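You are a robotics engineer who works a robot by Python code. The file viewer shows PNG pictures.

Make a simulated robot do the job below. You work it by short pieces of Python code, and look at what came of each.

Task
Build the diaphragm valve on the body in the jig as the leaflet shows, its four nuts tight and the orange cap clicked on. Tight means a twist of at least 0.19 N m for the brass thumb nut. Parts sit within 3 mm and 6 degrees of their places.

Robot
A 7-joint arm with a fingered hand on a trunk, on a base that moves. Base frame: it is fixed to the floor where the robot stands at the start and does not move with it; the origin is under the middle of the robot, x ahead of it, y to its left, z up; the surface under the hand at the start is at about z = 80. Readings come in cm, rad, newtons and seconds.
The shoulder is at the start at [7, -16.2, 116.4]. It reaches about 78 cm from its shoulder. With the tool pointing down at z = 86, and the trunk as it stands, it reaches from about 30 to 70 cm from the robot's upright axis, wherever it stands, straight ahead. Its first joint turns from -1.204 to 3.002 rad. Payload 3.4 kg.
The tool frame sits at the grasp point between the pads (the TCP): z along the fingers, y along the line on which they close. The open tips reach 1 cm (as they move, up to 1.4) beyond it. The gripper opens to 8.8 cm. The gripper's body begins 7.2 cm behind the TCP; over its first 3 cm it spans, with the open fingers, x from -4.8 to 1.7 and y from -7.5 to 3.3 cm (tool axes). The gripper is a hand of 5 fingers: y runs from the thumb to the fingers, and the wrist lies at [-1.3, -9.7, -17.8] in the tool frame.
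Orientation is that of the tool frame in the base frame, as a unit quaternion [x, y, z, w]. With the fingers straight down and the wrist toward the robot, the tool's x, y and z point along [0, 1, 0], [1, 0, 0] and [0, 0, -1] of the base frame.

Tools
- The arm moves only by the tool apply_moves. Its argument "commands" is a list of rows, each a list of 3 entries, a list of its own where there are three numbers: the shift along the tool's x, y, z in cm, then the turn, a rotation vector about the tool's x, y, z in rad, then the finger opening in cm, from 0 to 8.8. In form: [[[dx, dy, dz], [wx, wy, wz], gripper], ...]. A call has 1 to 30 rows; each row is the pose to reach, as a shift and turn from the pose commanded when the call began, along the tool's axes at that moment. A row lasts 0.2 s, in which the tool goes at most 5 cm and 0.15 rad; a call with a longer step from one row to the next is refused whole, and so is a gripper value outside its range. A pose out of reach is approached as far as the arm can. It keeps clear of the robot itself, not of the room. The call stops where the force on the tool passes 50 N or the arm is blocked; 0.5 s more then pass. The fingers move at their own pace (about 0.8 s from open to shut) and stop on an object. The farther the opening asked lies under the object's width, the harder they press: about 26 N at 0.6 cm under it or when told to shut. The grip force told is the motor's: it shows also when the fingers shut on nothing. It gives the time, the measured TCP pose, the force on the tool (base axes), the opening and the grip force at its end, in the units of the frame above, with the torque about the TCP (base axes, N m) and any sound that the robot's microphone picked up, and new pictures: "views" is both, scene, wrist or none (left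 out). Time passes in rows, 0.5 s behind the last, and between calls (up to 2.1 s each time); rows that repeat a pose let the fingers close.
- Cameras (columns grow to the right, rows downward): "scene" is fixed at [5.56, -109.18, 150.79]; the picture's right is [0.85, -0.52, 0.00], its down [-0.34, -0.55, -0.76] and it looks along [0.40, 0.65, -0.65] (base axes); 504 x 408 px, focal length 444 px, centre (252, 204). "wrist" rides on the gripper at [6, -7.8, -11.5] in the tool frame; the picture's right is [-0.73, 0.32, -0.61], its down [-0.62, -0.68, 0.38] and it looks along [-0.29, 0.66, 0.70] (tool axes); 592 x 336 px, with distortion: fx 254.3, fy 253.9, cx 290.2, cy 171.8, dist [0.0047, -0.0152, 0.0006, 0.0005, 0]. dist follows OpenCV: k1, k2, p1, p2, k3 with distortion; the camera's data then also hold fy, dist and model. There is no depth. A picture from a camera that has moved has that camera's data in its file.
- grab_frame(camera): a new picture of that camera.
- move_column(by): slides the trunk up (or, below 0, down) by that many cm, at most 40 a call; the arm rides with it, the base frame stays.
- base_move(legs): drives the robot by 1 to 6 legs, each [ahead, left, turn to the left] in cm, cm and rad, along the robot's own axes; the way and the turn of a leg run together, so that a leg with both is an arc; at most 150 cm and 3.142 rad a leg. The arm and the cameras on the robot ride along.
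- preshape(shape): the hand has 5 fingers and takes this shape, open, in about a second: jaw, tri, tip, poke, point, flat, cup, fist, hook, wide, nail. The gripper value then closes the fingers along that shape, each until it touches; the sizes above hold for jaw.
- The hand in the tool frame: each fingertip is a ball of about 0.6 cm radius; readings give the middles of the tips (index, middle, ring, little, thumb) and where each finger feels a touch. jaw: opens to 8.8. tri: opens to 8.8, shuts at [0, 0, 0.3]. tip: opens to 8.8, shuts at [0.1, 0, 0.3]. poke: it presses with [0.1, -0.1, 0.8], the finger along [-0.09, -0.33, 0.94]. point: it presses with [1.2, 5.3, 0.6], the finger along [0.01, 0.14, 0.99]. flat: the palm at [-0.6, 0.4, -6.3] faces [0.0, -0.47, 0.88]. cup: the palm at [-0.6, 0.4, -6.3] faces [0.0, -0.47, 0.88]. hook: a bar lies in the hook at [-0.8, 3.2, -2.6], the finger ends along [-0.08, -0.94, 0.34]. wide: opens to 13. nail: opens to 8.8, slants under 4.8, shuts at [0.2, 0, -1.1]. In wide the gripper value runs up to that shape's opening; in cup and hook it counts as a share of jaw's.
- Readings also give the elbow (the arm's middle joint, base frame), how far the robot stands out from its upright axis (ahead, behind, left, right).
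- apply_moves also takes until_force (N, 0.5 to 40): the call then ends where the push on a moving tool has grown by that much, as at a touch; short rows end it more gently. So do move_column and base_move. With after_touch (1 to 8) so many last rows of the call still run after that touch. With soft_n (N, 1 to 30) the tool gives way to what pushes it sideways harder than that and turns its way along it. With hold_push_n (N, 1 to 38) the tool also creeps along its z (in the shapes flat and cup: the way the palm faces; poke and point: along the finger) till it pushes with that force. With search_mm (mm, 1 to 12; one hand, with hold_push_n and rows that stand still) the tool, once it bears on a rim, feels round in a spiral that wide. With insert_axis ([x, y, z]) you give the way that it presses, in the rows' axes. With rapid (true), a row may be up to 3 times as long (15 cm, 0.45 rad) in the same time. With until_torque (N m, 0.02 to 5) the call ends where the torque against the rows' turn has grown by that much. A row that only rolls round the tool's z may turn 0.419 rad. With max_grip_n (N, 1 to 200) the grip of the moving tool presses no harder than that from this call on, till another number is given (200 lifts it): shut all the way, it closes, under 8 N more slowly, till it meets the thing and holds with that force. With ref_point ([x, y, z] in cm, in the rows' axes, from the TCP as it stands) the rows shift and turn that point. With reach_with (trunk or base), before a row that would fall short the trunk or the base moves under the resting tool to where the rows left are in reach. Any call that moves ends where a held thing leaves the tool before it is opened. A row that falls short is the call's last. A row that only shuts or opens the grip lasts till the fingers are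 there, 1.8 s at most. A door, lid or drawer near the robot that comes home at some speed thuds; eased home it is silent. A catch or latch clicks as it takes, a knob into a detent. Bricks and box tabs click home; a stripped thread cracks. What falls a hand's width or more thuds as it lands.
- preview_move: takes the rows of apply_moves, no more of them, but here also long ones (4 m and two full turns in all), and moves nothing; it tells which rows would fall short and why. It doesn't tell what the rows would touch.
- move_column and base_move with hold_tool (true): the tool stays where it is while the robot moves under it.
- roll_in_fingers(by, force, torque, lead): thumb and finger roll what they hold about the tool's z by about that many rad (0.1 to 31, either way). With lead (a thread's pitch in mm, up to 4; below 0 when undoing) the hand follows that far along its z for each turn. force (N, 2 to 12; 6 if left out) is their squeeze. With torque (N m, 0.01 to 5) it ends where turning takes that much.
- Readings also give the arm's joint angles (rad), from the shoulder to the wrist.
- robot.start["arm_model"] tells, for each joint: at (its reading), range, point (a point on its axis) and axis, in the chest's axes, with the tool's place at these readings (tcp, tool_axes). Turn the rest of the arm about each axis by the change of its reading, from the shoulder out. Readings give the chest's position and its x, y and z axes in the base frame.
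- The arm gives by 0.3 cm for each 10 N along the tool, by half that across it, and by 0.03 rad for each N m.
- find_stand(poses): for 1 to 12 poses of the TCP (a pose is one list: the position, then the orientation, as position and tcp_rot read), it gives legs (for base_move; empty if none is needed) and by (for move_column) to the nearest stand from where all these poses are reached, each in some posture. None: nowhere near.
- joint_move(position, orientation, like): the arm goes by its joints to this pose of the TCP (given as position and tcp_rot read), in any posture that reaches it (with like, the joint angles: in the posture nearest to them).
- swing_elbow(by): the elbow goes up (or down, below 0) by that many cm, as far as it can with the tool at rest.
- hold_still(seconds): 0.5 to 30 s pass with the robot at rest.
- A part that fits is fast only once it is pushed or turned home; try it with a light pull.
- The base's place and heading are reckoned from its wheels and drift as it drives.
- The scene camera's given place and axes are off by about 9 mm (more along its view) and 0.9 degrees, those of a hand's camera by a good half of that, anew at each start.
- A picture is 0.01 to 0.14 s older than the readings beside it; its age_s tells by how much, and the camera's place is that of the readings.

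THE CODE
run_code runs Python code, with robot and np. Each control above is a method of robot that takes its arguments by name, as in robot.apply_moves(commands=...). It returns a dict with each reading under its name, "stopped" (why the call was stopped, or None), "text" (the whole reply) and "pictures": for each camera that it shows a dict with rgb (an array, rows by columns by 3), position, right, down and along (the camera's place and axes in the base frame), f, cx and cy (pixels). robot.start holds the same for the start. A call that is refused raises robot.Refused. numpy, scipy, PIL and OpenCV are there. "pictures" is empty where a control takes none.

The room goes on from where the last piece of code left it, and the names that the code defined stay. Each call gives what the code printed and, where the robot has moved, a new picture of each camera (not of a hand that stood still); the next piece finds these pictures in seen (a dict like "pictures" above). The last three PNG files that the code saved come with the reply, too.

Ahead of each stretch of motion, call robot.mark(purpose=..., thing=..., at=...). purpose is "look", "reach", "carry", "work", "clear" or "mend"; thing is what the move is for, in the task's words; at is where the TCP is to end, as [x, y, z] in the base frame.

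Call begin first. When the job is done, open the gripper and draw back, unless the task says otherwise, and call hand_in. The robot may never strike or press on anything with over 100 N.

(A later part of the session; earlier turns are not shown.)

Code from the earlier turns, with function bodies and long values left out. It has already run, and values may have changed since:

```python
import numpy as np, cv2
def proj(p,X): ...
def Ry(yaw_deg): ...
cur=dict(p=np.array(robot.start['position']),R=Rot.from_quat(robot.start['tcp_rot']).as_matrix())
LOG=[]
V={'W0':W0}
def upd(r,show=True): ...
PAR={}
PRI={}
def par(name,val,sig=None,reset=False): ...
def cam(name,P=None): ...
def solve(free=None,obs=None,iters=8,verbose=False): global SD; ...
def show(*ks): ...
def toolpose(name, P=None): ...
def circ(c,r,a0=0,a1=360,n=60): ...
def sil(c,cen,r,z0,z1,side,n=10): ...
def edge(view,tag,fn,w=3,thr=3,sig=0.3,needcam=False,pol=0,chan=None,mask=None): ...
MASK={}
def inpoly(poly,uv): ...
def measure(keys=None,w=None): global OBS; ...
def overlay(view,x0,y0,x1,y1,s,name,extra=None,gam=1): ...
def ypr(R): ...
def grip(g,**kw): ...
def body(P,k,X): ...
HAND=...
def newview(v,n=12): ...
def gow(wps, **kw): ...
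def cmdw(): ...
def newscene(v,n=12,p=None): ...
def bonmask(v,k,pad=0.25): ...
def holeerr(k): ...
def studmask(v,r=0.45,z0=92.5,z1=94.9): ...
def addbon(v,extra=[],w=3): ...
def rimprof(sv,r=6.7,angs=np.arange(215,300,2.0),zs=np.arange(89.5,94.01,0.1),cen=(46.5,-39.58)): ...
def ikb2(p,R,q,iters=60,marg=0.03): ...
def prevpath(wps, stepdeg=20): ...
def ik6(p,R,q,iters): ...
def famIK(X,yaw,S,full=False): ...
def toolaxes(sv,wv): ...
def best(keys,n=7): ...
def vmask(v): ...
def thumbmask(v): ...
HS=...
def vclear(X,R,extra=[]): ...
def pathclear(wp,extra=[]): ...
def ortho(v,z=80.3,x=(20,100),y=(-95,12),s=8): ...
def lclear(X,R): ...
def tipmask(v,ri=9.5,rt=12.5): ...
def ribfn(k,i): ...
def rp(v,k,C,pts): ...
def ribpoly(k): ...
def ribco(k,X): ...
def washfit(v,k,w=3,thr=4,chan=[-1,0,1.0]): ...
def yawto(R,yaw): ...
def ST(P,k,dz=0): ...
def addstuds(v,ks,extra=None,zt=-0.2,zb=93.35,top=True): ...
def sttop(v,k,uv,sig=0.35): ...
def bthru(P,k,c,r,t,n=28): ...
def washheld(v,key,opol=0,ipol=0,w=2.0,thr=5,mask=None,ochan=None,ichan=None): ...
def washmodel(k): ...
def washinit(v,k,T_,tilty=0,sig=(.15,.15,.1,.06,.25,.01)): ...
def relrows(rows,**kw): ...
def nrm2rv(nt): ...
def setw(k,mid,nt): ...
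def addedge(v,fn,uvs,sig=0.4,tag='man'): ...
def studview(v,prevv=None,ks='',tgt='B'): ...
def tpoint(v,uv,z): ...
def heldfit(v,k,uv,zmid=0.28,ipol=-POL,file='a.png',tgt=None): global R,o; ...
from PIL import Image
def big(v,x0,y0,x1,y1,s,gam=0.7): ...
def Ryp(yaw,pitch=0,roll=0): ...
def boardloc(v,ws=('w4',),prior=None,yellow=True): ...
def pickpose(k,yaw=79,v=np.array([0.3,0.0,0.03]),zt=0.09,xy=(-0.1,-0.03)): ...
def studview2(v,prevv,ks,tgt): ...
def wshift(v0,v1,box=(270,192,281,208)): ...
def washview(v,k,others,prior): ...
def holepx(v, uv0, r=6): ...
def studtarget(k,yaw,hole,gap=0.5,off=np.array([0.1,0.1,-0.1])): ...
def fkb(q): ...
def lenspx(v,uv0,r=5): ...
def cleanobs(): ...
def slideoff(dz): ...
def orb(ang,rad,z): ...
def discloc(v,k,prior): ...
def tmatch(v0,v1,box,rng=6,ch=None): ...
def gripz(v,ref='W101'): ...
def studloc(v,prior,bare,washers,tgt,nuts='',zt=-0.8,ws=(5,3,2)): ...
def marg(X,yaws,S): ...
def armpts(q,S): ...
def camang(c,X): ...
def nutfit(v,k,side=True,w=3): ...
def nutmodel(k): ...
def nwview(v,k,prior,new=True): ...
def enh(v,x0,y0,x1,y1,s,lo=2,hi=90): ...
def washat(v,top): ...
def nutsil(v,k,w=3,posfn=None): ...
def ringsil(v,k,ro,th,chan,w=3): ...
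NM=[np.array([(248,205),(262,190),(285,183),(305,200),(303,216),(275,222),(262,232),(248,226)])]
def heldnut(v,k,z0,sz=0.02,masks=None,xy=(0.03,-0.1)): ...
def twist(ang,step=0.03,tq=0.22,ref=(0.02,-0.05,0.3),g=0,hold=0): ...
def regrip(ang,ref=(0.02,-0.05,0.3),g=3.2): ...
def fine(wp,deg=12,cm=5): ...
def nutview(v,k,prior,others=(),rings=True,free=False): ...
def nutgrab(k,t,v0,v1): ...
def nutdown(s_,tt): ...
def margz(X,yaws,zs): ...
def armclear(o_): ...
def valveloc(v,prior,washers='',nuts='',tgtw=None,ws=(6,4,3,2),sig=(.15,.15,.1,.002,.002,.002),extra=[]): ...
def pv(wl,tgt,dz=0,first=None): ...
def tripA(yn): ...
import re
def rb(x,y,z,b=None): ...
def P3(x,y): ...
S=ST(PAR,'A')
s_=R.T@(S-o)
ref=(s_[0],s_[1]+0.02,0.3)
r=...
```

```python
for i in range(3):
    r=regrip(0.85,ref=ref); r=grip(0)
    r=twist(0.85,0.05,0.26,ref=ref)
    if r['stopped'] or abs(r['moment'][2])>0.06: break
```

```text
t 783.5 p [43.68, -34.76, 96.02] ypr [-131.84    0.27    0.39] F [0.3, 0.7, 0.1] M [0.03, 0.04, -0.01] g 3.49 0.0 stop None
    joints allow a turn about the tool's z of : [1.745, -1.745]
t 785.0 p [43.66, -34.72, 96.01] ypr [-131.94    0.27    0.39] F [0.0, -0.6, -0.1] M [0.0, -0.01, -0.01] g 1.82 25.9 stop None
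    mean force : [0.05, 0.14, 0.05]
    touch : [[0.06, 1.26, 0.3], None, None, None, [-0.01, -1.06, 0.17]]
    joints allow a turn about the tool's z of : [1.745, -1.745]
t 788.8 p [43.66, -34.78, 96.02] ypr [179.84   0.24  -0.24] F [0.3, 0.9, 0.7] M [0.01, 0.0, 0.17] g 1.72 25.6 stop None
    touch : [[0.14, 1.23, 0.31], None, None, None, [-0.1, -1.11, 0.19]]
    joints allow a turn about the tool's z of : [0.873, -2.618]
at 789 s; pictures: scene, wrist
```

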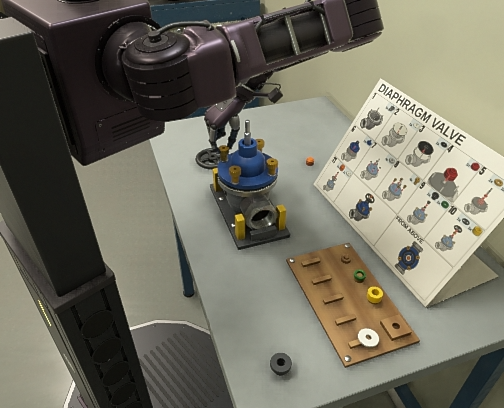

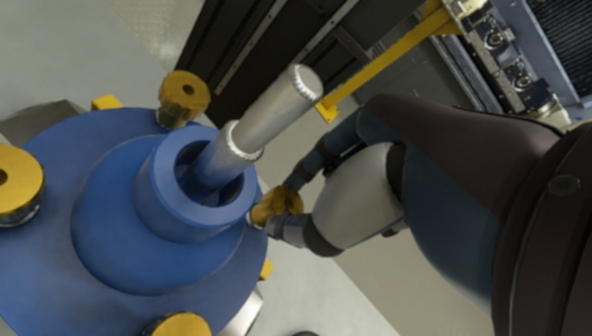

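```python
r=regrip(0.85,ref=ref); r=grip(0)
r=twist(0.85,0.05,0.26,ref=ref)
r=upd(robot.hold_still(seconds=0.5))
```

```text
t 791.1 p [43.71, -34.74, 96.0] ypr [-131.73    0.38    0.35] F [-0.5, -0.1, 0.5] M [0.0, -0.01, -0.02] g 3.46 0.1 stop None
    joints allow a turn about the tool's z of : [1.745, -1.745]
t 792.9 p [43.71, -34.77, 96.01] ypr [-131.84    0.38    0.35] F [-0.9, -0.6, 0.0] M [-0.03, 0.0, -0.01] g 1.68 25.9 stop None
    mean force : [-0.31, -0.63, 0.01]
    touch : [[-0.05, 1.2, 0.36], None, None, None, [-0.01, -1.07, 0.16]]
    joints allow a turn about the tool's z of : [1.745, -1.745]
t 797.4 p [43.68, -34.79, 96.02] ypr [-162.18    0.16    0.03] F [-1.6, -1.7, 0.3] M [-0.02, 0.0, 0.27] g 1.54 26.1 stop stopped in row 12: the torque grew by the amount asked; the commanded pose is now the measured one
    touch : [[0.05, 1.16, 0.31], None, None, None, [-0.04, -1.21, 0.2]]
    joints allow a turn about the tool's z of : [1.222, -2.269]
    stopped in row 12 : the torque grew by the amount asked; the commanded pose is now the measured one
t 797.9 p [43.69, -34.79, 96.01] ypr [-162.18    0.16    0.03] F [-1.1, -1.0, 0.6] M [-0.03, -0.03, 0.22] g 1.54 25.4 stop None
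    mean force : [-1.47, -1.56, 0.4]
    touch : [[-0.01, 1.17, 0.32], None, None, None, [-0.02, -1.22, 0.19]]
at 798 s; pictures: scene, wrist
```

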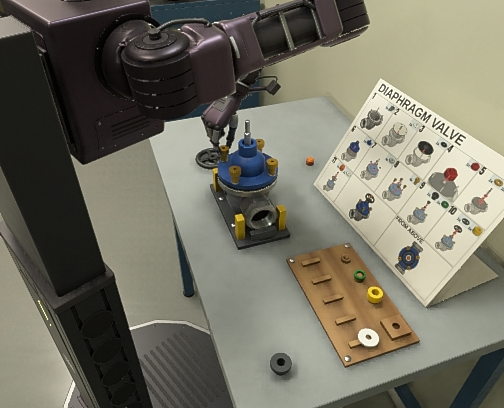

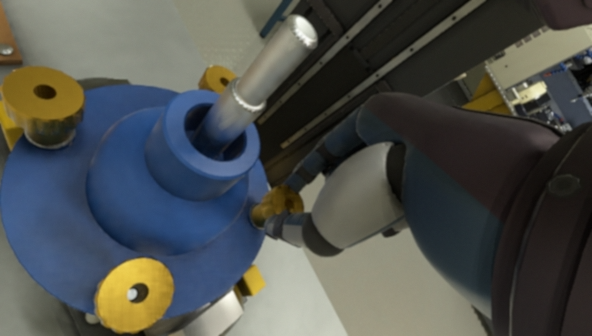

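```python
r=twist(0.12,0.04,0.06,ref=ref,hold=1)
newview('W176',24)
```

```text
t 799.3 p [43.68, -34.78, 96.01] ypr [-168.55    0.07    0.09] F [-1.9, -1.0, 0.4] M [-0.02, -0.03, 0.29] g 1.54 25.8 stop stopped in row 4: the torque grew by the amount asked; the commanded pose is now the measured one
    touch : [[0.02, 1.23, 0.26], None, None, None, [0.0, -1.21, 0.17]]
    joints allow a turn about the tool's z of : [1.222, -2.443]
    stopped in row 4 : the torque grew by the amount asked; the commanded pose is now the measured one
at 799 s; pictures: scene, wrist
```

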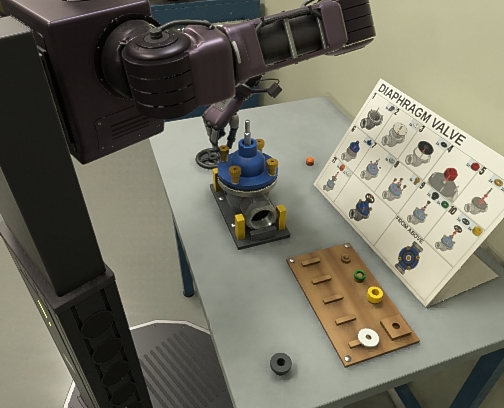

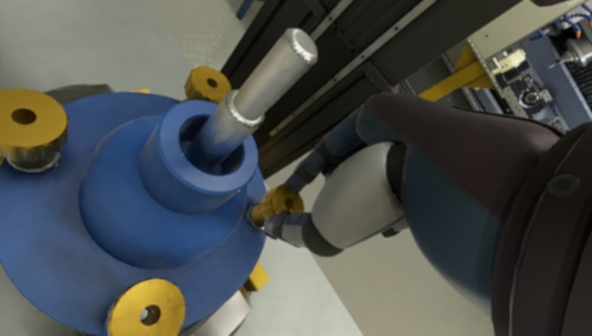

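```python
print(PAR['bnd'],PAR['bo'],PAR['spd'],PAR['son'],PAR['greend'],PAR['yellowd'],PAR['discd'],PAR['green'],PAR['yellow'],PAR['disc'],PAR['wheel'],PAR['orange'])
PAR['nA'][:]=[S[0],S[1],96.34]
o,R=valveloc('W176',PAR['v_W174'],'','BC','A',extra=NM)
o,R=valveloc('W175',PAR['v_W174'],'','BC','A',extra=NM)
o,R=valveloc('W167',PAR['v_W166'],'A','CD','B',extra=NM)
```

```text
[6.67577519 1.12077776 2.         7.46809188 1.28019373 4.8       ] [ 46.53143011 -39.58812806  91.8935332   -0.00112591  -0.00112898   0.58100003] [ 1.10262703 82.32371824  0.6984423  88.44772569  0.4750613  91.47620811] [ 46.55234071 -39.54517729  95.64763679   0.00607194  -0.00839689   0.00000013] [1.17356439 0.68223679] [1.39956174 0.72364393] [1.82664349 0.48609036] [ 54.67232308 -69.84764205  82.51033996] [ 53.56137606 -75.20981918  83.33651848] [ 46.43446708 -81.37400722  82.16786025] [ 49.13182844 -16.43598701  80.89516391   4.01958783   0.70030846] [ 71.16661423 -31.38095925  81.18259632]
fit: n 147 median|r| 0.409
fit: n 144 median|r| 0.372
fit: n 145 median|r| 0.376
fit: n 140 median|r| 0.353
v_W176 [ 0.0187 -0.096  -0.1799 -0.0101  0.0087  0.0047] +- [0.01  0.01  0.006 0.001 0.001 0.   ]
fit: n 79 median|r| 0.242
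fit: n 79 median|r| 0.285
fit: n 79 median|r| 0.287
fit: n 74 median|r| 0.212
v_W175 [ 0.0403 -0.0737 -0.1142 -0.0099  0.0057  0.0098] +- [0.012 0.011 0.007 0.001 0.001 0.001]
fit: n 97 median|r| 0.458
fit: n 93 median|r| 0.381
fit: n 91 median|r| 0.421
fit: n 90 median|r| 0.416
v_W167 [-0.41   -0.0756 -0.08   -0.0023 -0.0019  0.0027] +- [0.009 0.012 0.009 0.001 0.001 0.001]
at 799 s; pictures: none, as the robot has not moved
```

```python
par('sx',[46.55,-39.55,104.6,46.55,-39.55,101.75],[.3,.3,1,.3,.3,1],reset=True); par('sxr',[0.49,0.7],[.1,.1],reset=True)
def spm(P=None):
    P=P or PAR; a=P['sx']; r=P['sxr']
    return [circ(a[:3],r[0],0,359),circ(a[3:],r[0],0,359),circ(a[3:],r[1],0,359),circ([a[3],a[4],99.36],r[1],0,359),body(P,'bo',circ([0,0,P['bnd'][3]],P['bnd'][4],0,359)),body(P,'bo',circ([0,0,P['bnd'][3]],1.95,0,359))]
def tile(views,fn,boxfn,s,gam=0.7,cols=3):
    ims=[]
    for v in views:
        x0,y0,x1,y1=boxfn(v); overlay(v,x0,y0,x1,y1,s,'t.png',extra=fn(),gam=gam); ims.append(np.array(Image.open('t.png')))
    while len(ims)%cols: ims.append(ims[0]*0)
    return np.vstack([np.hstack(ims[i:i+cols]) for i in range(0,len(ims),cols)])
def boxat(X,w,h):
    def f(v):
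        u=proj(cam(v),np.array([X]))[0]; H,W=V[v]['rgb'].shape[:2]
        x0=int(np.clip(u[0]-w/2,0,W-w)); y0=int(np.clip(u[1]-h/2,0,H-h)); return x0,y0,x0+w,y0+h
    return f
SV=['W164','W167','W172','W174','W175','W176']
Image.fromarray(tile(SV,spm,boxat([46.55,-39.55,102],150,170),3)).save('a.png')
```

```text
at 799 s; pictures: t.png, a.png
```

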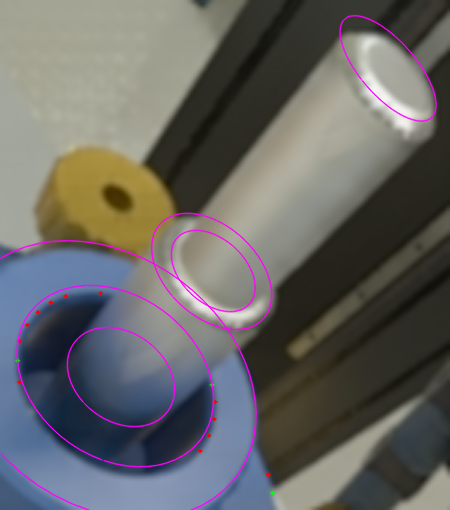

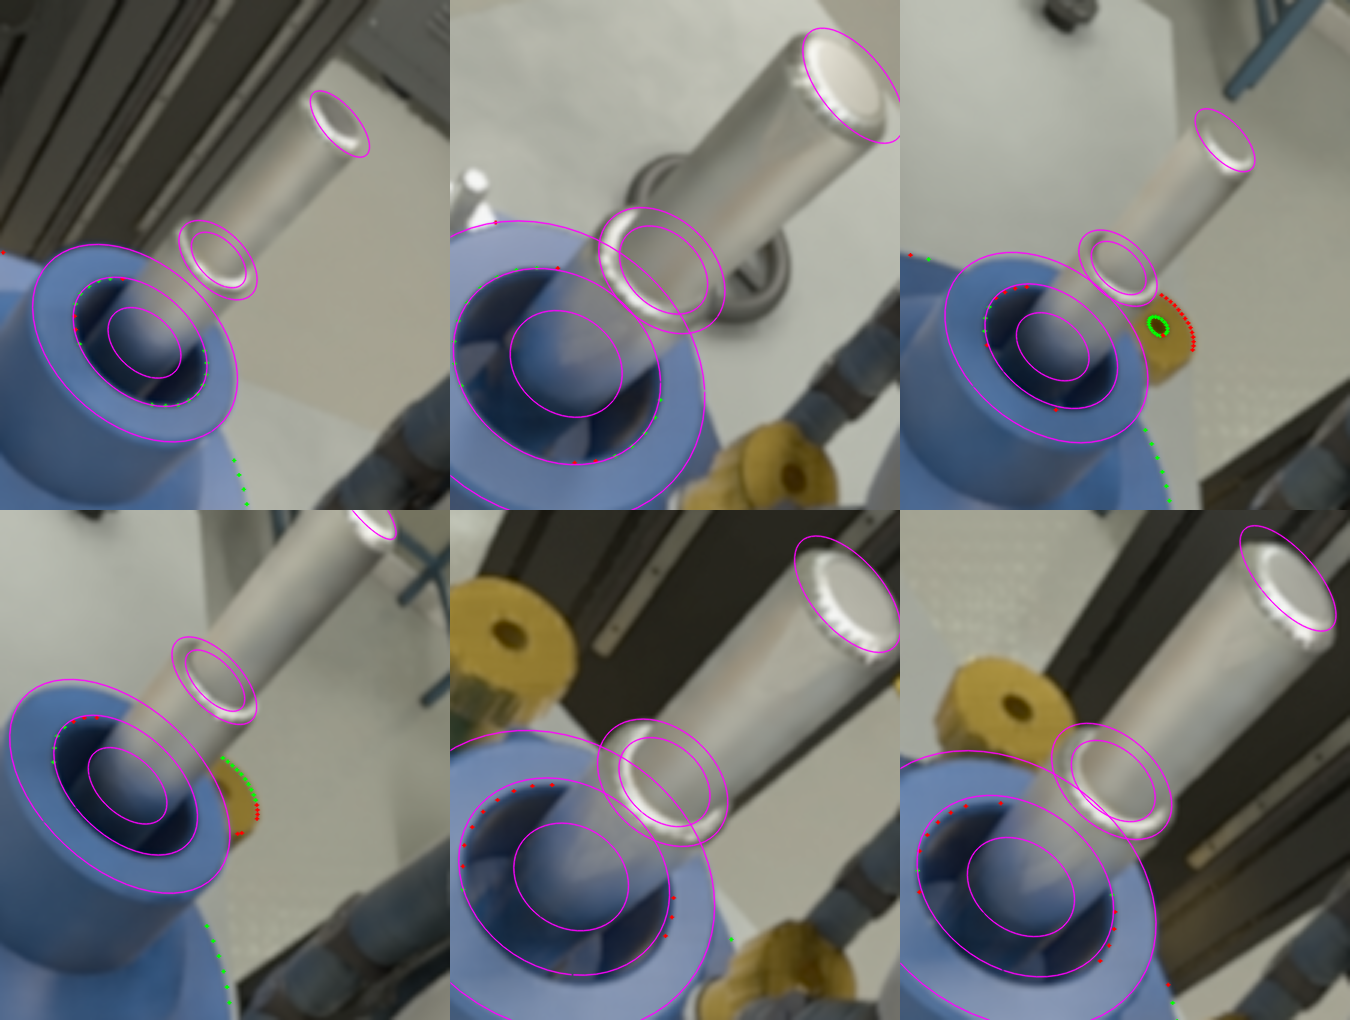

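```python
def axp(P,z):
    a=P['sx']; f=(z-a[5])/(a[2]-a[5]); return a[3:]+f*(a[:3]-a[3:])
def spsil(P,c,r,z0,z1,side,n=10):
    return np.array([sil(c,axp(P,z),r,z,z,side,2)[0] for z in np.linspace(z0,z1,n)])
def addsp(v,mask=[],parts=('thin','shaft','top'),zlo=100.0,zhi=104.35,w=3):
    for sd in (1,-1):
        if 'thin' in parts: edge(v,'sx_t%d'%sd,(lambda P,c,sd=sd:spsil(P,c,P['sxr'][0],102.1,zhi,sd,12)),needcam=True,w=w,thr=6,pol=0,mask=mask)
        if 'shaft' in parts: edge(v,'sx_s%d'%sd,(lambda P,c,sd=sd:spsil(P,c,P['sxr'][1],zlo,101.55,sd,10)),needcam=True,w=w,thr=6,pol=0,mask=mask)
    a=camang(cam(v),PAR['sx'][:3])
    if 'top' in parts: edge(v,'sx_top',lambda P:circ(P['sx'][:3]-[0,0,0.02],P['sxr'][0]-0.06,a+130,a+230,10),w=w,thr=8,pol=0,mask=mask)
for v in SV: addsp(v)
for w in (3,2,2):
    measure(lambda k:k[0] in SV and k[1].startswith('sx_'),w=w); PRI['sx']=(PAR['sx'].copy(),np.array([.3,.3,1,.3,.3,.01])); solve(free=['sx','sxr'])
show('sx','sxr')
Image.fromarray(tile(SV,spm,boxat([46.55,-39.55,102],150,170),3)).save('a.png')
# leaflet: find the views that show its last panels best
best=[]
for v in V:
    if not v.startswith('W'): continue
    try:
        c=cam(v); Xl=PAR['lBL']*0.5+PAR['lBR']*0.5+(PAR['lTL']-PAR['lBL'])*0.45
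        u=proj(c,Xl[None])[0]; d=(Xl-c['position'])
        if d@c['along']>0 and 20<u[0]<570 and 20<u[1]<320 and not inpoly(HAND,u[None])[0]: best.append((round(np.linalg.norm(d),1),v,u.round()))
    except Exception as e: pass
print(sorted(best,key=lambda t:t[0])[:10])
```

```text
fit: n 268 median|r| 0.5
fit: n 259 median|r| 0.544
fit: n 247 median|r| 0.392
sx [ 46.507 -39.476 104.585  46.505 -39.507 101.75 ] +- [0.003 0.002 0.002 0.002 0.001 0.01 ]
sxr [0.509 0.7  ] +- [0.001 0.002]
[(np.float64(23.7), 'W43', array([392.,  36.])), (np.float64(42.4), 'W32', array([408., 290.])), (np.float64(43.3), 'W9', array([452., 314.])), (np.float64(43.4), 'W10', array([452., 314.])), (np.float64(44.3), 'W42', array([367., 314.])), (np.float64(44.4), 'W134', array([340.,  24.])), (np.float64(44.4), 'W135', array([344.,  20.])), (np.float64(44.5), 'W133', array([338.,  26.])), (np.float64(44.6), 'W132', array([337.,  27.])), (np.float64(44.7), 'W131', array([335.,  26.]))]
at 799 s; pictures: t.png, a.png
```

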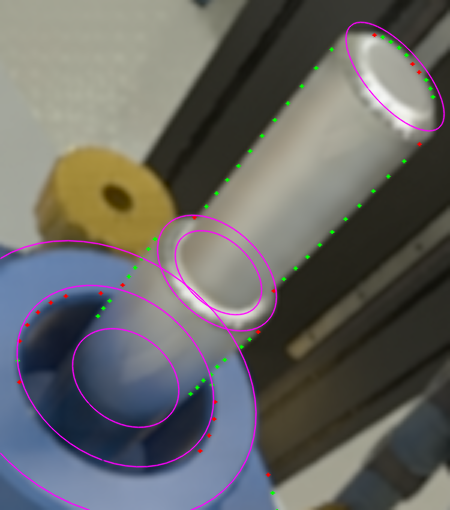

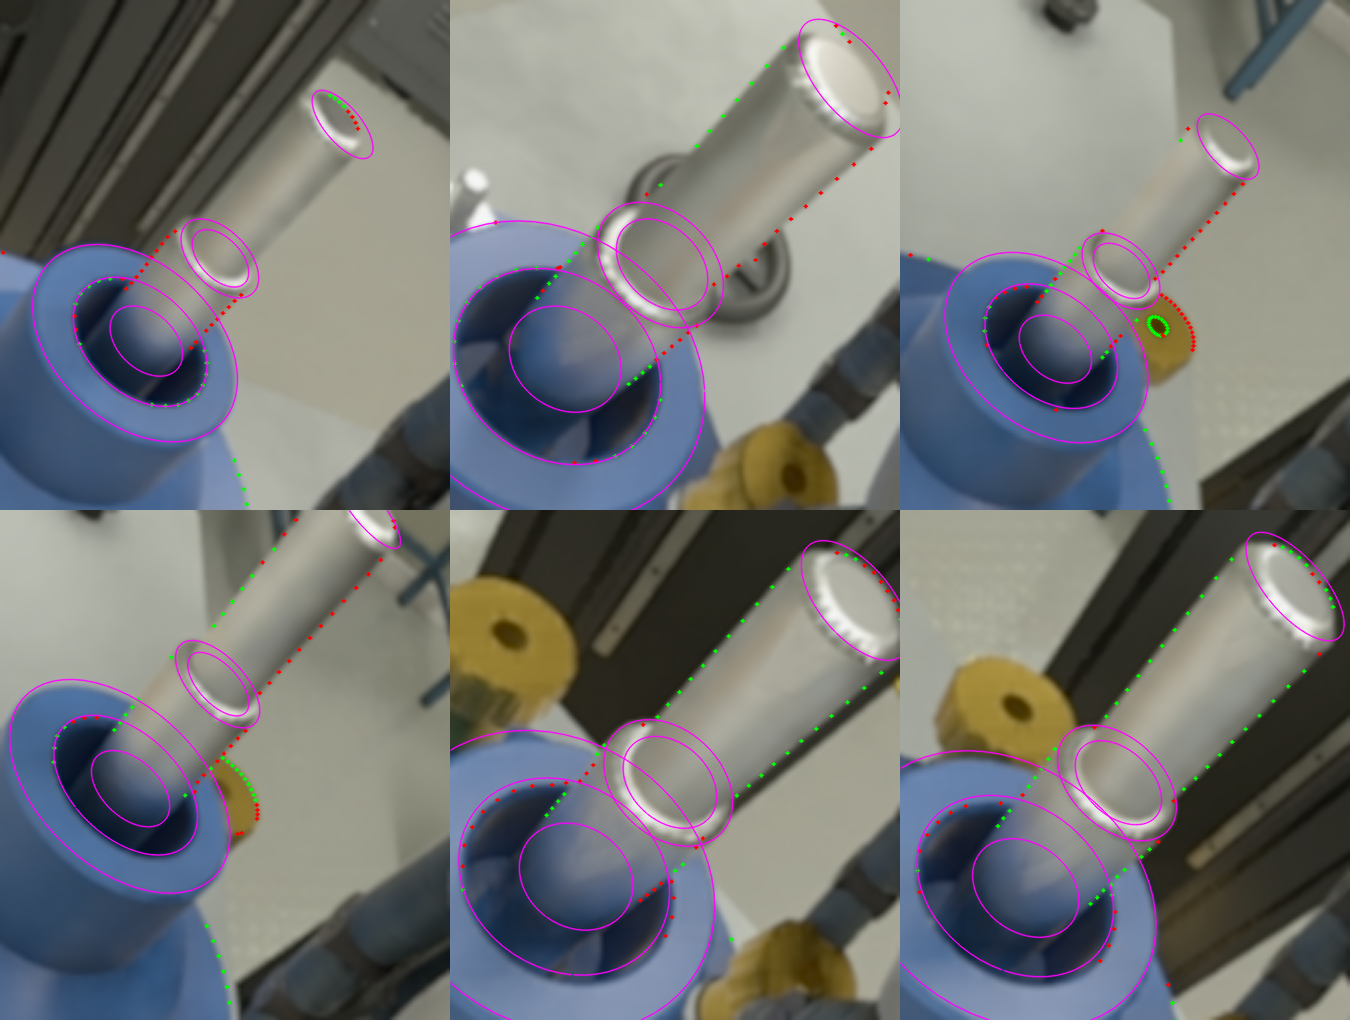

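```python
def leaf(v,u0=0,u1=1,w0=0,w1=1,n=1300):
    BL_,BR_,TL_=PAR['lBL'],PAR['lBR'],PAR['lTL']; ex_=BR_-BL_; ey_=TL_-BL_
    nh=int(n*np.linalg.norm(ey_)*(w1-w0)/np.linalg.norm(ex_)/(u1-u0))
    U,Wv=np.meshgrid(np.linspace(u0,u1,n),np.linspace(w1,w0,nh)); X=BL_+U[...,None]*ex_+Wv[...,None]*ey_
    uv=proj(cam(v),X.reshape(-1,3)).reshape(nh,n,2).astype(np.float32)
    im=cv2.remap(V[v]['rgb'].astype(np.float32),uv[...,0],uv[...,1],cv2.INTER_CUBIC); return np.clip(im,0,255).astype(np.uint8)
Image.fromarray(leaf('W43')).save('a.png')
Image.fromarray(leaf('S175')).save('b.png')
import os; print([f for f in os.listdir('.') if f.endswith('.png')][:60])
```

```text
['w2.png', 't.png', 'leaf.png', 'a.png', 'c.png', 'far.png', 'near.png', 'w1.png', 'b.png']
at 799 s; pictures: a.png, b.png
```

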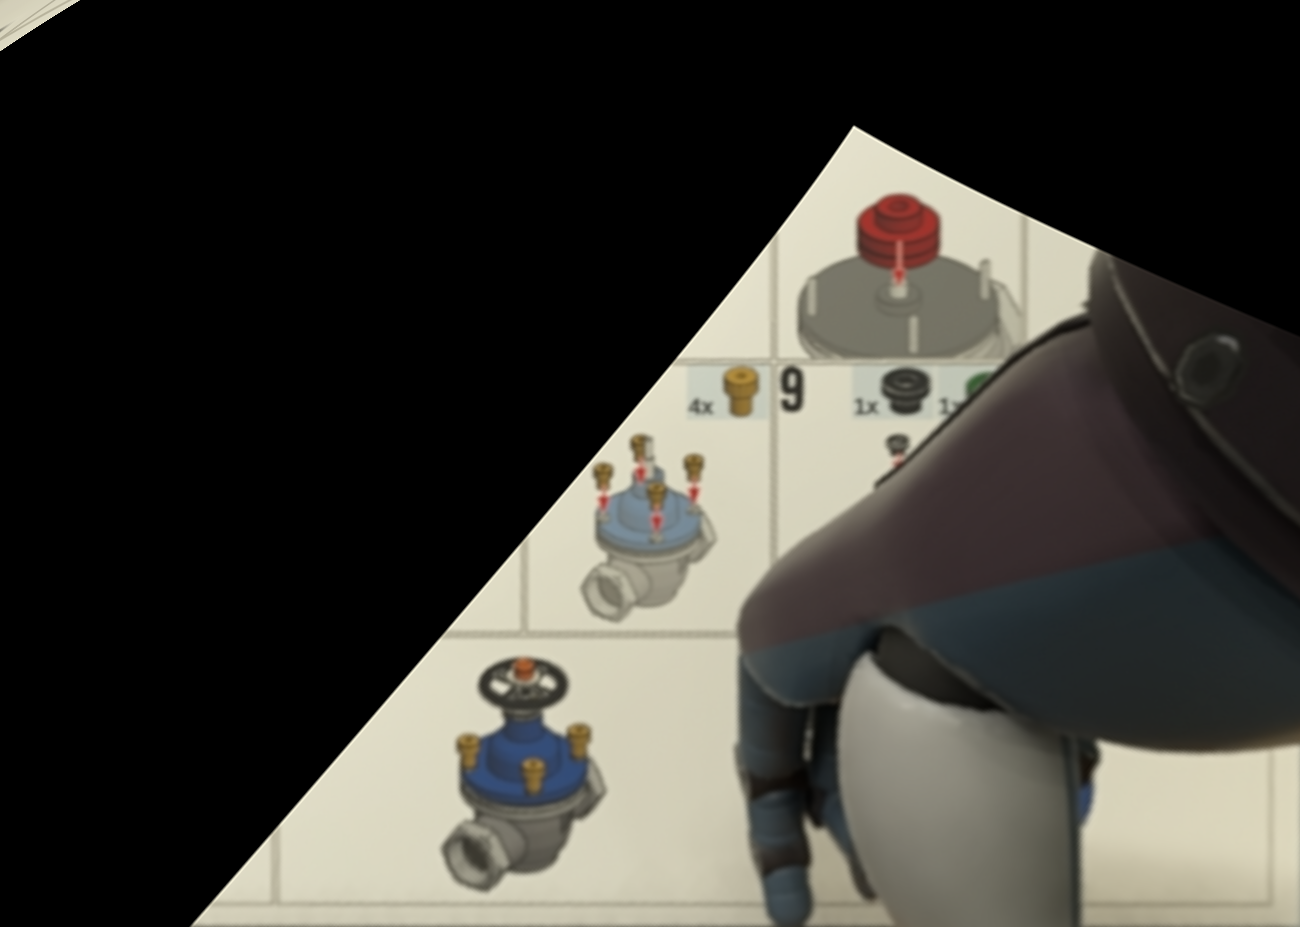

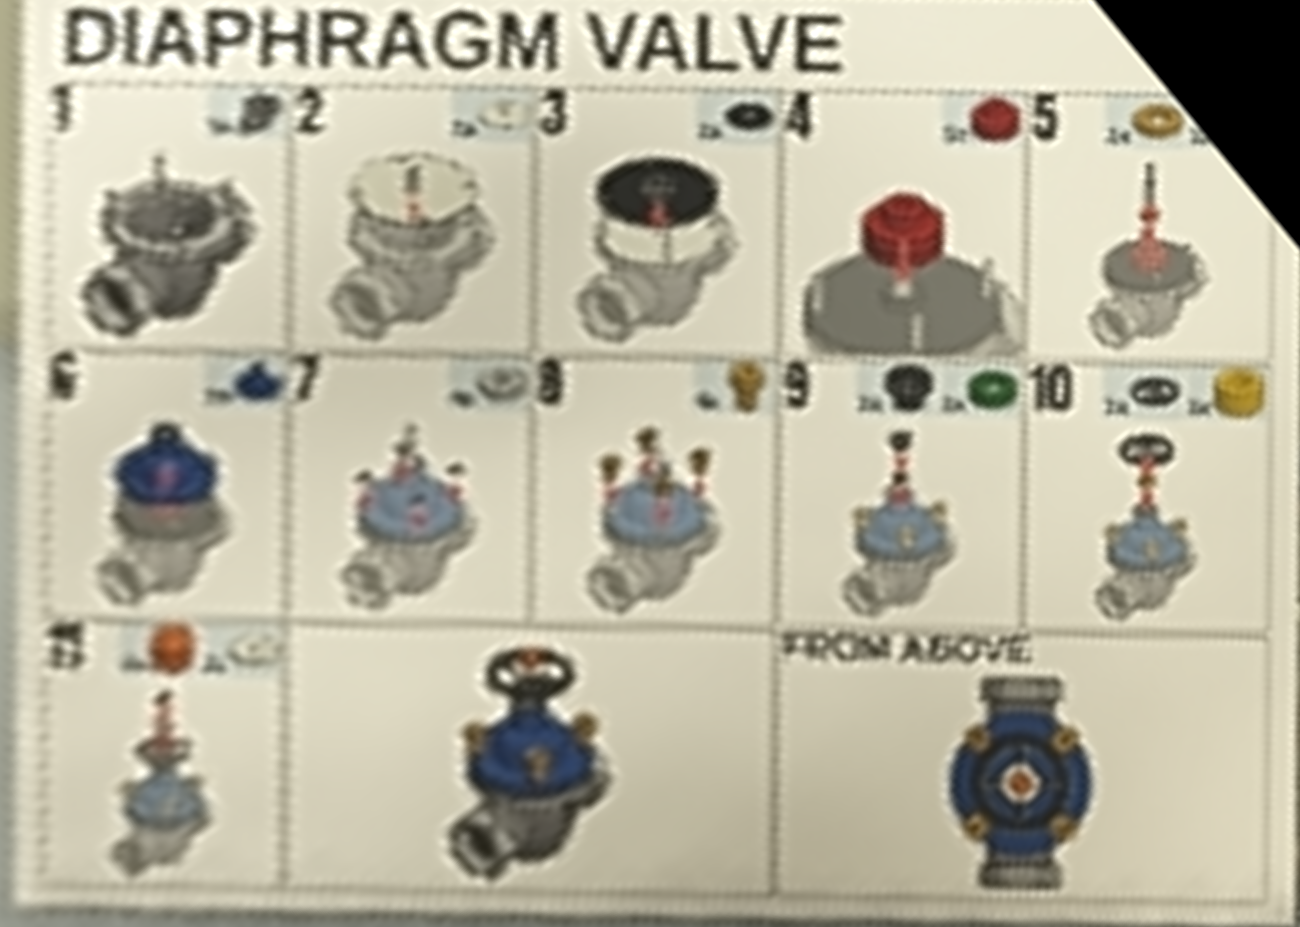

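```python
def closest(X,n=4,mind=0,margin=18):
    out=[]
    for v in V:
        if not v.startswith('W') or 'v_'+v not in PAR: continue
        try:
            c=cam(v); u=proj(c,np.array([X]))[0]; d=X-c['position']
            if d@c['along']>0.45*np.linalg.norm(d) and margin<u[0]<592-margin and margin<u[1]<336-margin and not any(inpoly(m,u[None])[0] for m in [HAND]+list(MASK.get(v,[]))): out.append((round(float(np.linalg.norm(d)),1),v,round(float(np.degrees(np.arcsin(-d[2]/np.linalg.norm(d))))),round(float(camang(c,X)))))
        except Exception as e: pass
    return sorted(out)[:n]
TG={'green':PAR['green'][:3],'yellow':PAR['yellow'][:3],'disc':PAR['disc'][:3],'gland':np.array([29.9,-77.6,82.3]),'wheel':PAR['wheel'][:3],'orange':PAR['orange'][:3]}
for k,X_ in TG.items(): print(k,closest(X_,16))
```

```text
green [(13.3, 'W83', 81, 138), (14.0, 'W84', 82, 139), (16.7, 'W44', 42, 130), (16.7, 'W45', 42, 131), (18.1, 'W108', 38, -165), (18.3, 'W109', 37, -166), (18.8, 'W107', 40, -165), (19.4, 'W43', 50, 130), (20.8, 'W36', 66, -153), (20.9, 'W35', 66, -153), (21.8, 'W37', 67, -153), (23.5, 'W34', 70, -155), (25.4, 'W38', 71, -155), (27.7, 'W152', 25, 163), (28.5, 'W151', 28, 163), (29.8, 'W33', 69, 161)]
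yellow [(16.8, 'W97', 34, -164), (17.4, 'W89', 36, -167), (17.5, 'W100', 36, -167), (17.7, 'W90', 35, -167), (17.8, 'W101', 35, -167), (17.8, 'W99', 35, -166), (18.5, 'W98', 42, -164), (18.9, 'W91', 40, -167), (19.4, 'W35', 70, 166), (19.4, 'W36', 70, 167), (19.5, 'W88', 46, -165), (20.3, 'W37', 71, 168), (22.2, 'W34', 73, 164), (24.1, 'W38', 74, 164), (29.8, 'W33', 65, 136), (36.0, 'W137', 18, 129)]
disc [(11.8, 'W86', 52, 9), (12.9, 'W85', 56, 9), (13.0, 'W87', 53, 20), (13.9, 'W119', 56, -165), (14.0, 'W115', 56, -165), (14.1, 'W120', 54, -165), (14.2, 'W116', 54, -166), (14.2, 'W118', 57, -165), (14.7, 'W114', 57, -166), (15.2, 'W117', 62, -165), (15.3, 'W121', 58, -165), (20.9, 'W35', 68, 84), (20.9, 'W36', 68, 85), (21.7, 'W37', 69, 86), (23.8, 'W34', 70, 84), (25.6, 'W38', 72, 85)]
gland [(50.8, 'W135', 27, 79), (51.0, 'W134', 28, 79), (51.1, 'W133', 28, 79), (51.2, 'W131', 29, 80), (51.3, 'W132', 28, 79), (51.5, 'W148', 29, 80), (51.6, 'W142', 29, 79), (51.7, 'W141', 30, 79), (51.8, 'W140', 30, 79), (52.6, 'W139', 31, 79)]
wheel [(38.3, 'W78', 38, -88), (38.5, 'W77', 39, -88), (38.7, 'W76', 40, -88), (38.9, 'W17', 54, -100), (38.9, 'W23', 37, -110), (39.0, 'W10', 48, -119), (39.0, 'W167', 43, -96), (39.0, 'W9', 47, -118), (39.2, 'W31', 41, -114), (39.3, 'W24', 53, -117), (39.4, 'W3', 54, -123), (39.4, 'W82', 40, -88), (39.8, 'W30', 42, -114), (40.2, 'W15', 31, -110), (40.6, 'W29', 44, -114), (41.0, 'W11', 39, -115)]
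orange [(35.0, 'W64', 53, -127), (38.7, 'W167', 43, -152), (41.4, 'W17', 49, -164), (41.9, 'W158', 38, -162), (42.0, 'W113', 35, -158), (42.3, 'W112', 36, -158), (42.5, 'W111', 37, -158), (42.7, 'W110', 37, -158), (48.5, 'W32', 41, -159), (48.7, 'W60', 17, -125), (48.9, 'W56', 40, -161), (49.9, 'W2', 40, -161), (51.9, 'W46', 46, -160), (52.9, 'W42', 46, -155), (56.7, 'W54', 50, -162), (56.8, 'W53', 50, -162)]
at 799 s; pictures: none, as the robot has not moved
```

```python
def crop(v,X,half,out=330,gam=0.7):
    c=cam(v); u=proj(c,np.array([X]))[0]; d=np.linalg.norm(X-c['position']); h=half*c['f']/((X-c['position'])@c['along'])*1.1
    M_=np.array([[out/2/h,0,out/2-u[0]*out/2/h],[0,out/2/h,out/2-u[1]*out/2/h]])
    im=cv2.warpAffine(V[v]['rgb'].astype(np.float32),M_,(out,out),flags=cv2.INTER_CUBIC); return (255*(np.clip(im,0,255)/255)**gam).astype(np.uint8)
rowsI=[np.hstack([crop(v,TG['green']-[0,0,.4],2.2) for v in ('W83','W44','W108','W36')]),
 np.hstack([crop(v,TG['yellow']-[0,0,.8],2.8) for v in ('W97','W89','W35','W137')]),
 np.hstack([crop(v,TG['disc'],3) for v in ('W86','W119','W35','W137')])]
Image.fromarray(np.vstack(rowsI)).save('a.png')
rowsI=[np.hstack([crop(v,TG['gland']-[0,0,1],3.5) for v in ('W135','W169','W172','S175')]),
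 np.hstack([crop(v,TG['wheel'],6) for v in ('W78','W17','W24','S175')]),
 np.hstack([crop(v,TG['orange'],2.5) for v in ('W64','W167','W17','S175')])]
Image.fromarray(np.vstack(rowsI)).save('b.png')
```

```text
at 799 s; pictures: a.png, b.png
```

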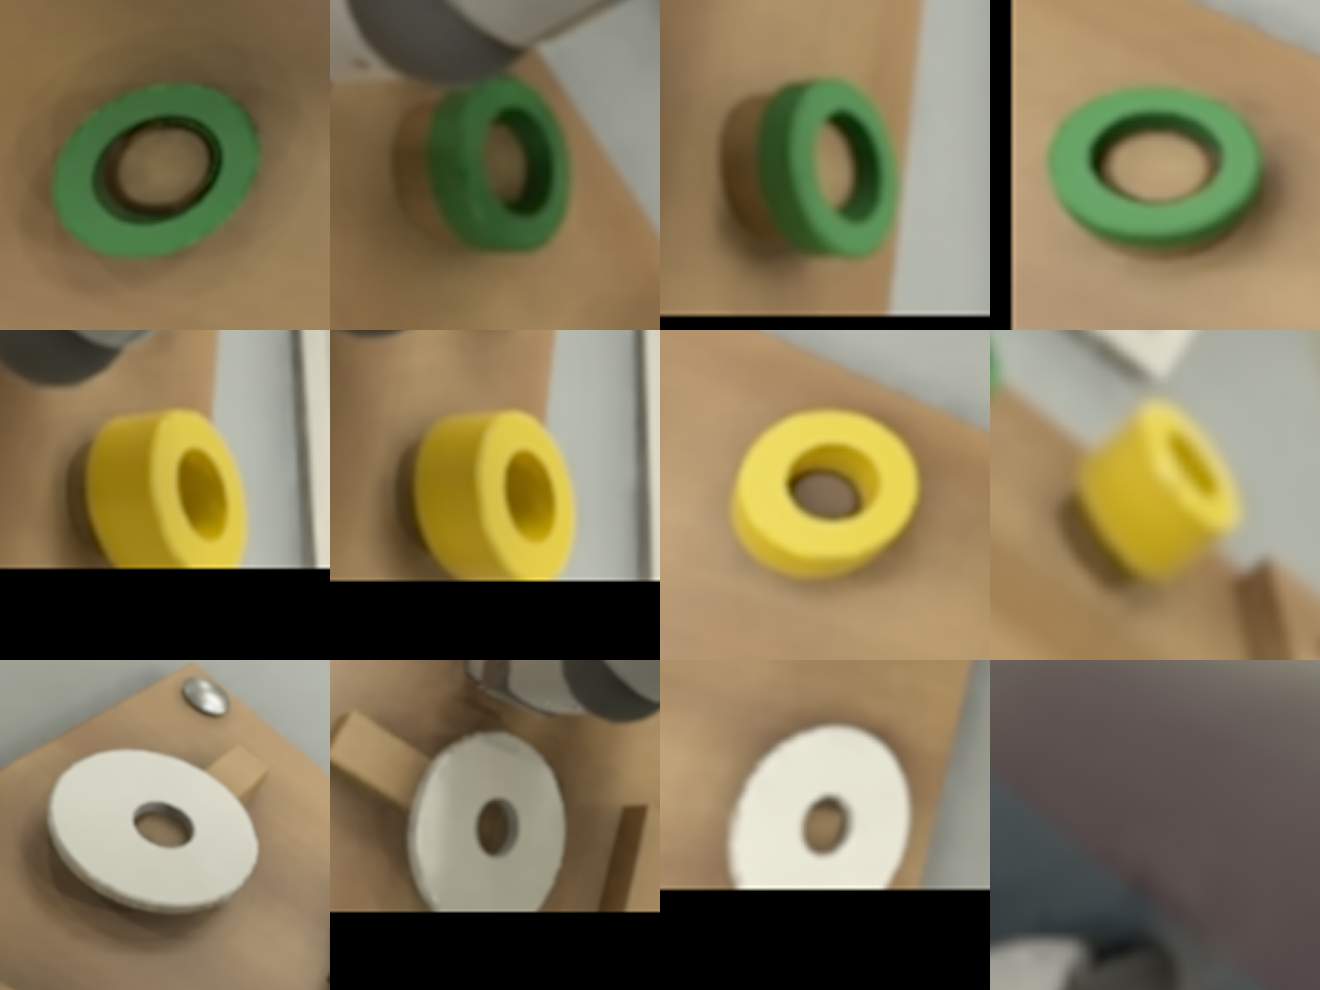

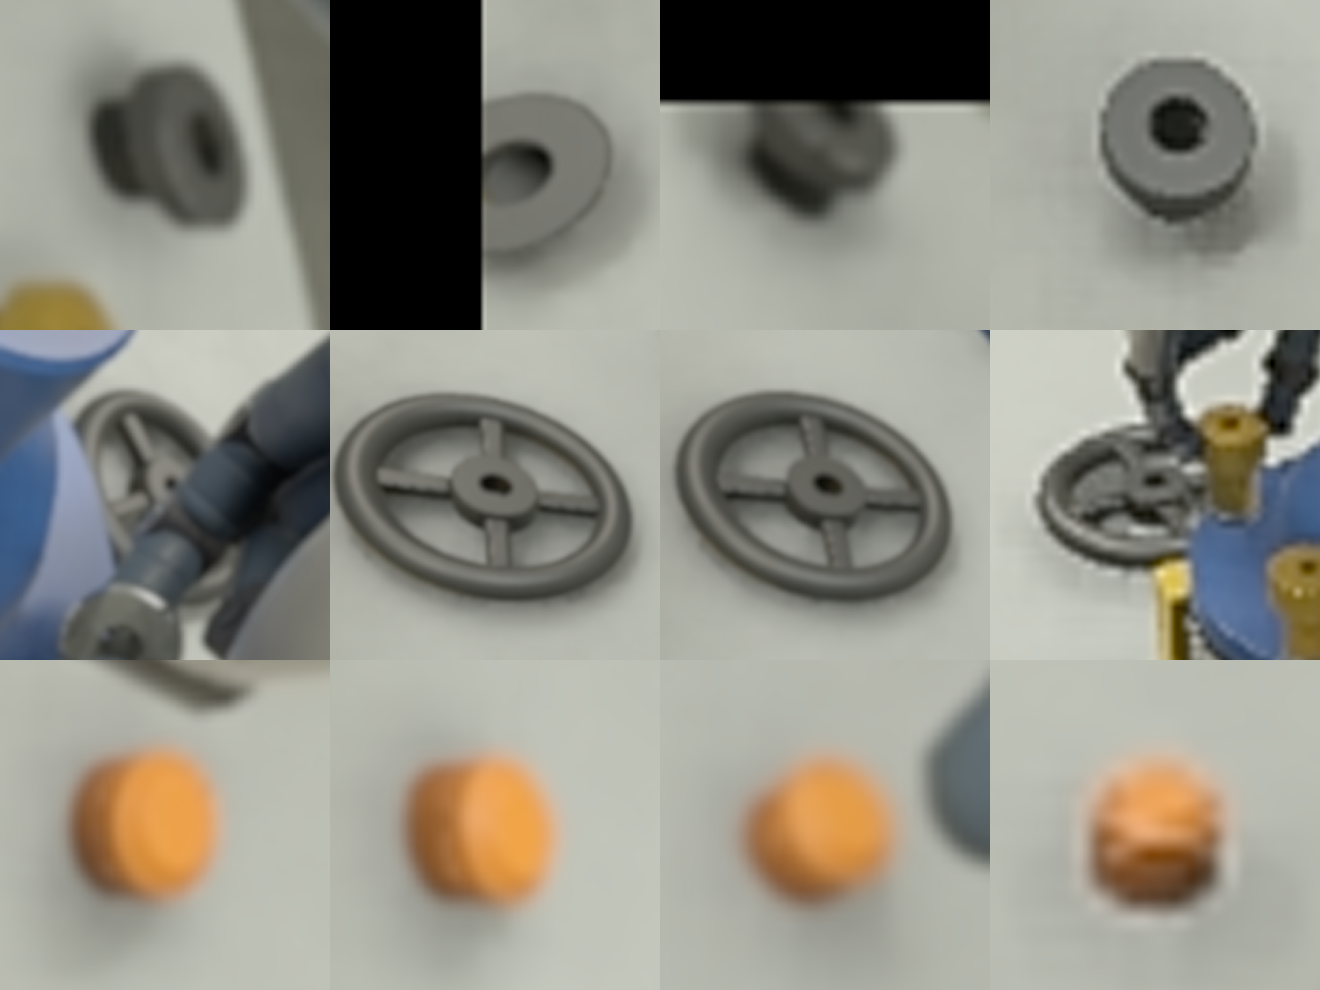

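```python
for k in [k for k in PAR if re.fullmatch(r'h\d+',k) and int(k[1:])>=39]:
    v='W'+k[1:]
    if v in V:
        o1,R1=toolpose(v); print(k,(R1.T@(PAR[k][:3]-o1)).round(2),V[v]['tips'][[0,1,4]].round(1).tolist())
for l in LOG[::-1]:
    if l.get('shape')=='tri' and l['grasp_force']>1: print(l['grip_width'],l['fingertips'],l.get('touch')); break
print(HS.round(1).tolist())
G=PAR['green'][:3].copy(); SPX=PAR['sx'][:3].copy()
p,R=cmdw(); print(p,ypr(R))
for yg,ys in ((115,115),(115,90),(105,105),(125,125)):
  for dz in (0,6):
    wl=[(p+[0,0,5],191),(orb(90,7,102),180),(orb(50,8.5,102),160),(orb(0,9.5,101),135),(G+[0,0,8],yg),(G,yg),(G+[0,0,8],yg),(SPX+[0,-5,3],ys),(SPX+[0,0,2],ys),(SPX+[0,0,-4.5],ys)]
    print(yg,ys,dz,pv(wl,cur['r']['robot x, y, heading'],dz)[1].split('\n')[0][:230])
```

```text
h39 [ 0.57 -0.74  7.73] [[0.2, 0.6, 0.4], [-0.7, -0.2, -4.9], [0.3, -1.1, 0.3]]
h40 [ 0.49 -0.58  7.75] [[0.2, 0.6, 0.4], [-0.7, -0.2, -4.9], [0.3, -1.1, 0.3]]
h46 [-0.51  0.13  0.06] [[0.7, 1.3, 0.3], [-0.8, 1.7, 0.3], [-0.2, -1.7, 0.2]]
h53 [-0.05 -0.38  6.94] [[0.7, 1.8, 0.2], [-0.7, 2.2, 0.3], [-0.0, -2.3, 0.2]]
h55 [ 0.17 -0.39  6.96] [[0.7, 1.8, 0.2], [-0.7, 2.2, 0.3], [-0.0, -2.3, 0.2]]
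h56 [ 0.4  -0.37  6.98] [[0.7, 1.8, 0.2], [-0.7, 2.2, 0.3], [-0.0, -2.3, 0.2]]
h57 [ 0.52 -0.52  6.89] [[0.7, 1.8, 0.2], [-0.7, 2.2, 0.3], [0.0, -2.2, 0.2]]
h66 [ 0.18  0.17 -0.52] [[0.2, 1.0, -1.1], [-0.7, -0.3, -4.5], [0.1, -1.4, -1.2]]
h67 [ 0.4   0.03 -0.55] [[0.2, 1.0, -1.0], [-0.7, -0.4, -4.5], [0.1, -1.4, -1.2]]
h68 [ 0.1  -0.09 -0.9 ] [[0.2, 1.8, -1.1], [-0.7, -0.3, -4.0], [0.1, -1.9, -1.2]]
h69 [ 0.07  0.09 -0.69] [[0.0, 1.8, -1.0], [-0.7, -0.3, -4.0], [0.1, -1.9, -1.2]]
h72 [ 0.25 -0.12 -0.79] [[0.2, 1.1, -1.0], [-0.7, -0.3, -4.4], [0.2, -1.4, -1.2]]
h73 [ 0.35 -0.13 -0.84] [[0.2, 1.1, -1.0], [-0.7, -0.3, -4.4], [0.2, -1.4, -1.2]]
h76 [ 0.28 -0.17 -0.75] [[0.3, 0.9, -1.2], [-0.8, -0.3, -4.6], [0.2, -1.3, -1.2]]
h77 [ 0.13 -0.08 -0.81] [[0.3, 1.1, -1.0], [-0.8, -0.4, -4.3], [0.2, -1.3, -1.2]]
h78 [ 0.37 -0.3  -1.33] [[0.3, 0.8, -1.0], [-0.8, -0.4, -4.3], [0.2, -1.2, -1.2]]
h79 [ 0.54 -0.56 -1.23] [[0.2, 1.4, -1.1], [-0.8, -0.4, -4.0], [0.2, -1.3, -1.2]]
h80 [ 0.36 -0.6  -0.5 ] [[0.3, 0.7, -1.0], [-0.6, -0.2, -4.4], [0.1, -1.2, -1.2]]
h82 [ 0.15 -0.33 -0.67] [[0.3, 0.6, -1.2], [-0.7, -0.4, -4.4], [0.2, -0.7, -1.2]]
h83 [ 0.18 -0.32 -0.69] [[0.3, 0.6, -1.0], [-0.7, -0.4, -4.3], [0.3, -0.8, -1.2]]
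h92 [-0.24 -0.    0.1 ] [[0.8, 0.8, 0.2], [-0.8, 1.1, 0.2], [-0.0, -1.4, 0.3]]
h93 [-0.29 -0.06 -0.79] [[0.8, 0.8, 0.2], [-0.7, 0.9, 0.2], [0.1, -1.2, 0.1]]
1.3 [[0.69, 1.18, 0.34], [-0.77, 1.04, 0.3], [-2.13, -0.59, -4.75], [-2.94, -0.72, -5.33], [-0.04, -1.45, 0.26]] [[0.4, 0.8, 0.29], [-0.46, 0.87, 0.34], None, None, [-0.12, -0.8, 0.16]]
[[0.2, -1.5, -1.1, 0.7], [0.0, -3.4, -1.4, 0.8], [0.0, -3.7, -3.0, 1.0], [0.0, -3.8, -4.7, 1.3], [0.2, -3.5, -7.0, 1.9], [0.3, 1.2, -1.0, 0.6], [0.4, 2.6, -2.2, 0.8], [0.6, 3.7, -4.0, 1.0], [0.6, 3.2, -6.0, 1.1], [0.5, 2.0, -8.5, 1.5], [0.2, -1.0, -9.0, 1.8], [0.2, -5.5, -10.0, 2.0], [0.0, -7.0, -13.0, 2.8], [-1.0, 3.0, -4.0, 1.2], [-2.5, 3.0, -4.5, 1.2], [-3.7, 2.5, -5.0, 1.1], [-3.3, 0.0, -7.0, 1.5], [-3.2, -4.0, -9.0, 1.7], [6.0, -7.8, -11.5, 1.9], [3.0, -8.0, -14.0, 1.5]]
[ 43.28600067 -34.4416787   96.17757486] [-168.82    0.      0.  ]
115 115 0 every row is in reach
115 115 6 every row is in reach
115 90 0 would fall short: row 9 (row 9: joint 4 at its end (1 is at the shoulder); short by 1.0 cm and 0.017 rad; another posture of the arm reaches the last pose; with reach_with the robot looks for a place from which the rows are in rea
115 90 6 every row is in reach
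105 105 0 every row is in reach
105 105 6 every row is in reach
125 125 0 every row is in reach
125 125 6 every row is in reach
at 799 s; pictures: scene, wrist
```

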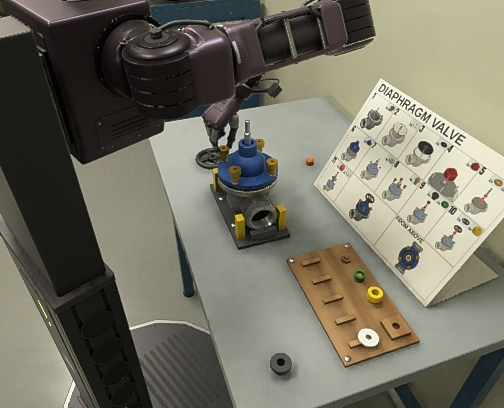

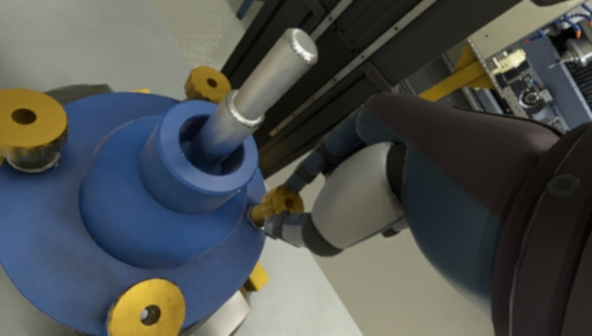

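```python
p,R=cmdw(); y0_=ypr(R)[0]%360
NX=[(ST(PAR,k)*[1,1,0]+[0,0,93.5],ST(PAR,k)*[1,1,0]+[0,0,95.8],1.3) for k in 'BCD']
robot.mark(purpose='clear',thing='brass thumb nut',at=[43.7,-34.5,101])
r=grip(3.6,max_grip_n=4)
wp=[(p+[0,0,2.5],Ry(y0_),3.6),(p+[0.3,0.6,5],Ry(y0_),3.6),(orb(90,7.5,102),Ry(180),3.6),(orb(50,9,102),Ry(160),3.6),(orb(0,10,101),Ry(135),3.6),(G+[0,3,10],Ry(115),4.2),(G+[0,0,5],Ry(115),4.2)]
pathclear(wp,NX); print([lclear(w_[0],w_[1])[0] for w_ in wp])
robot.mark(purpose='reach',thing='green ring',at=[float(G[0]),float(G[1]),82.5])
r=gow(wp,v=4.0,w=0.13)
r=upd(robot.preshape(shape='tri')); cur['g']=r['grip_width']
newview('W177',24)
overlay('W177',100,100,400,336,4,'a.png',extra=[circ(G,1.175,0,359),circ(PAR['yellow'][:3],1.4,0,359),circ(PAR['disc'][:3],1.83,0,359)])
```

```text
t 800.7 p [43.77, -34.79, 96.14] ypr [-168.97    0.      0.  ] F [0.2, -0.2, -0.4] M [0.01, -0.01, -0.02] g 3.62 0.0 stop None
    mean force : [-0.47, -0.59, 0.29]
    joints allow a turn about the tool's z of : [1.222, -2.443]
clear [(2.0, 0), (2.9, 0), (4.3, 0), (5.7, 5), (5.1, 5), (4.6, 6), (17.1, 14)] elbow 28.5 fore 14.5
[np.float64(24.18), np.float64(25.22), np.float64(24.01), np.float64(19.36), np.float64(15.21), np.float64(10.96), np.float64(8.21)]
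t 805.5 p [55.18, -70.17, 87.67] ypr [115.07   0.07  -0.34] F [0.4, -0.2, -0.4] M [-0.02, 0.02, 0.02] g 4.07 0.1 stop None
    joints allow a turn about the tool's z of : [1.047, -1.92]
t 806.4 p [55.18, -70.16, 87.68] ypr [115.07   0.07  -0.34] F [-0.8, -0.1, 0.2] M [0.02, 0.03, 0.01] g 8.43 0.0 stop None
at 806 s; pictures: scene, wrist, a.png
```

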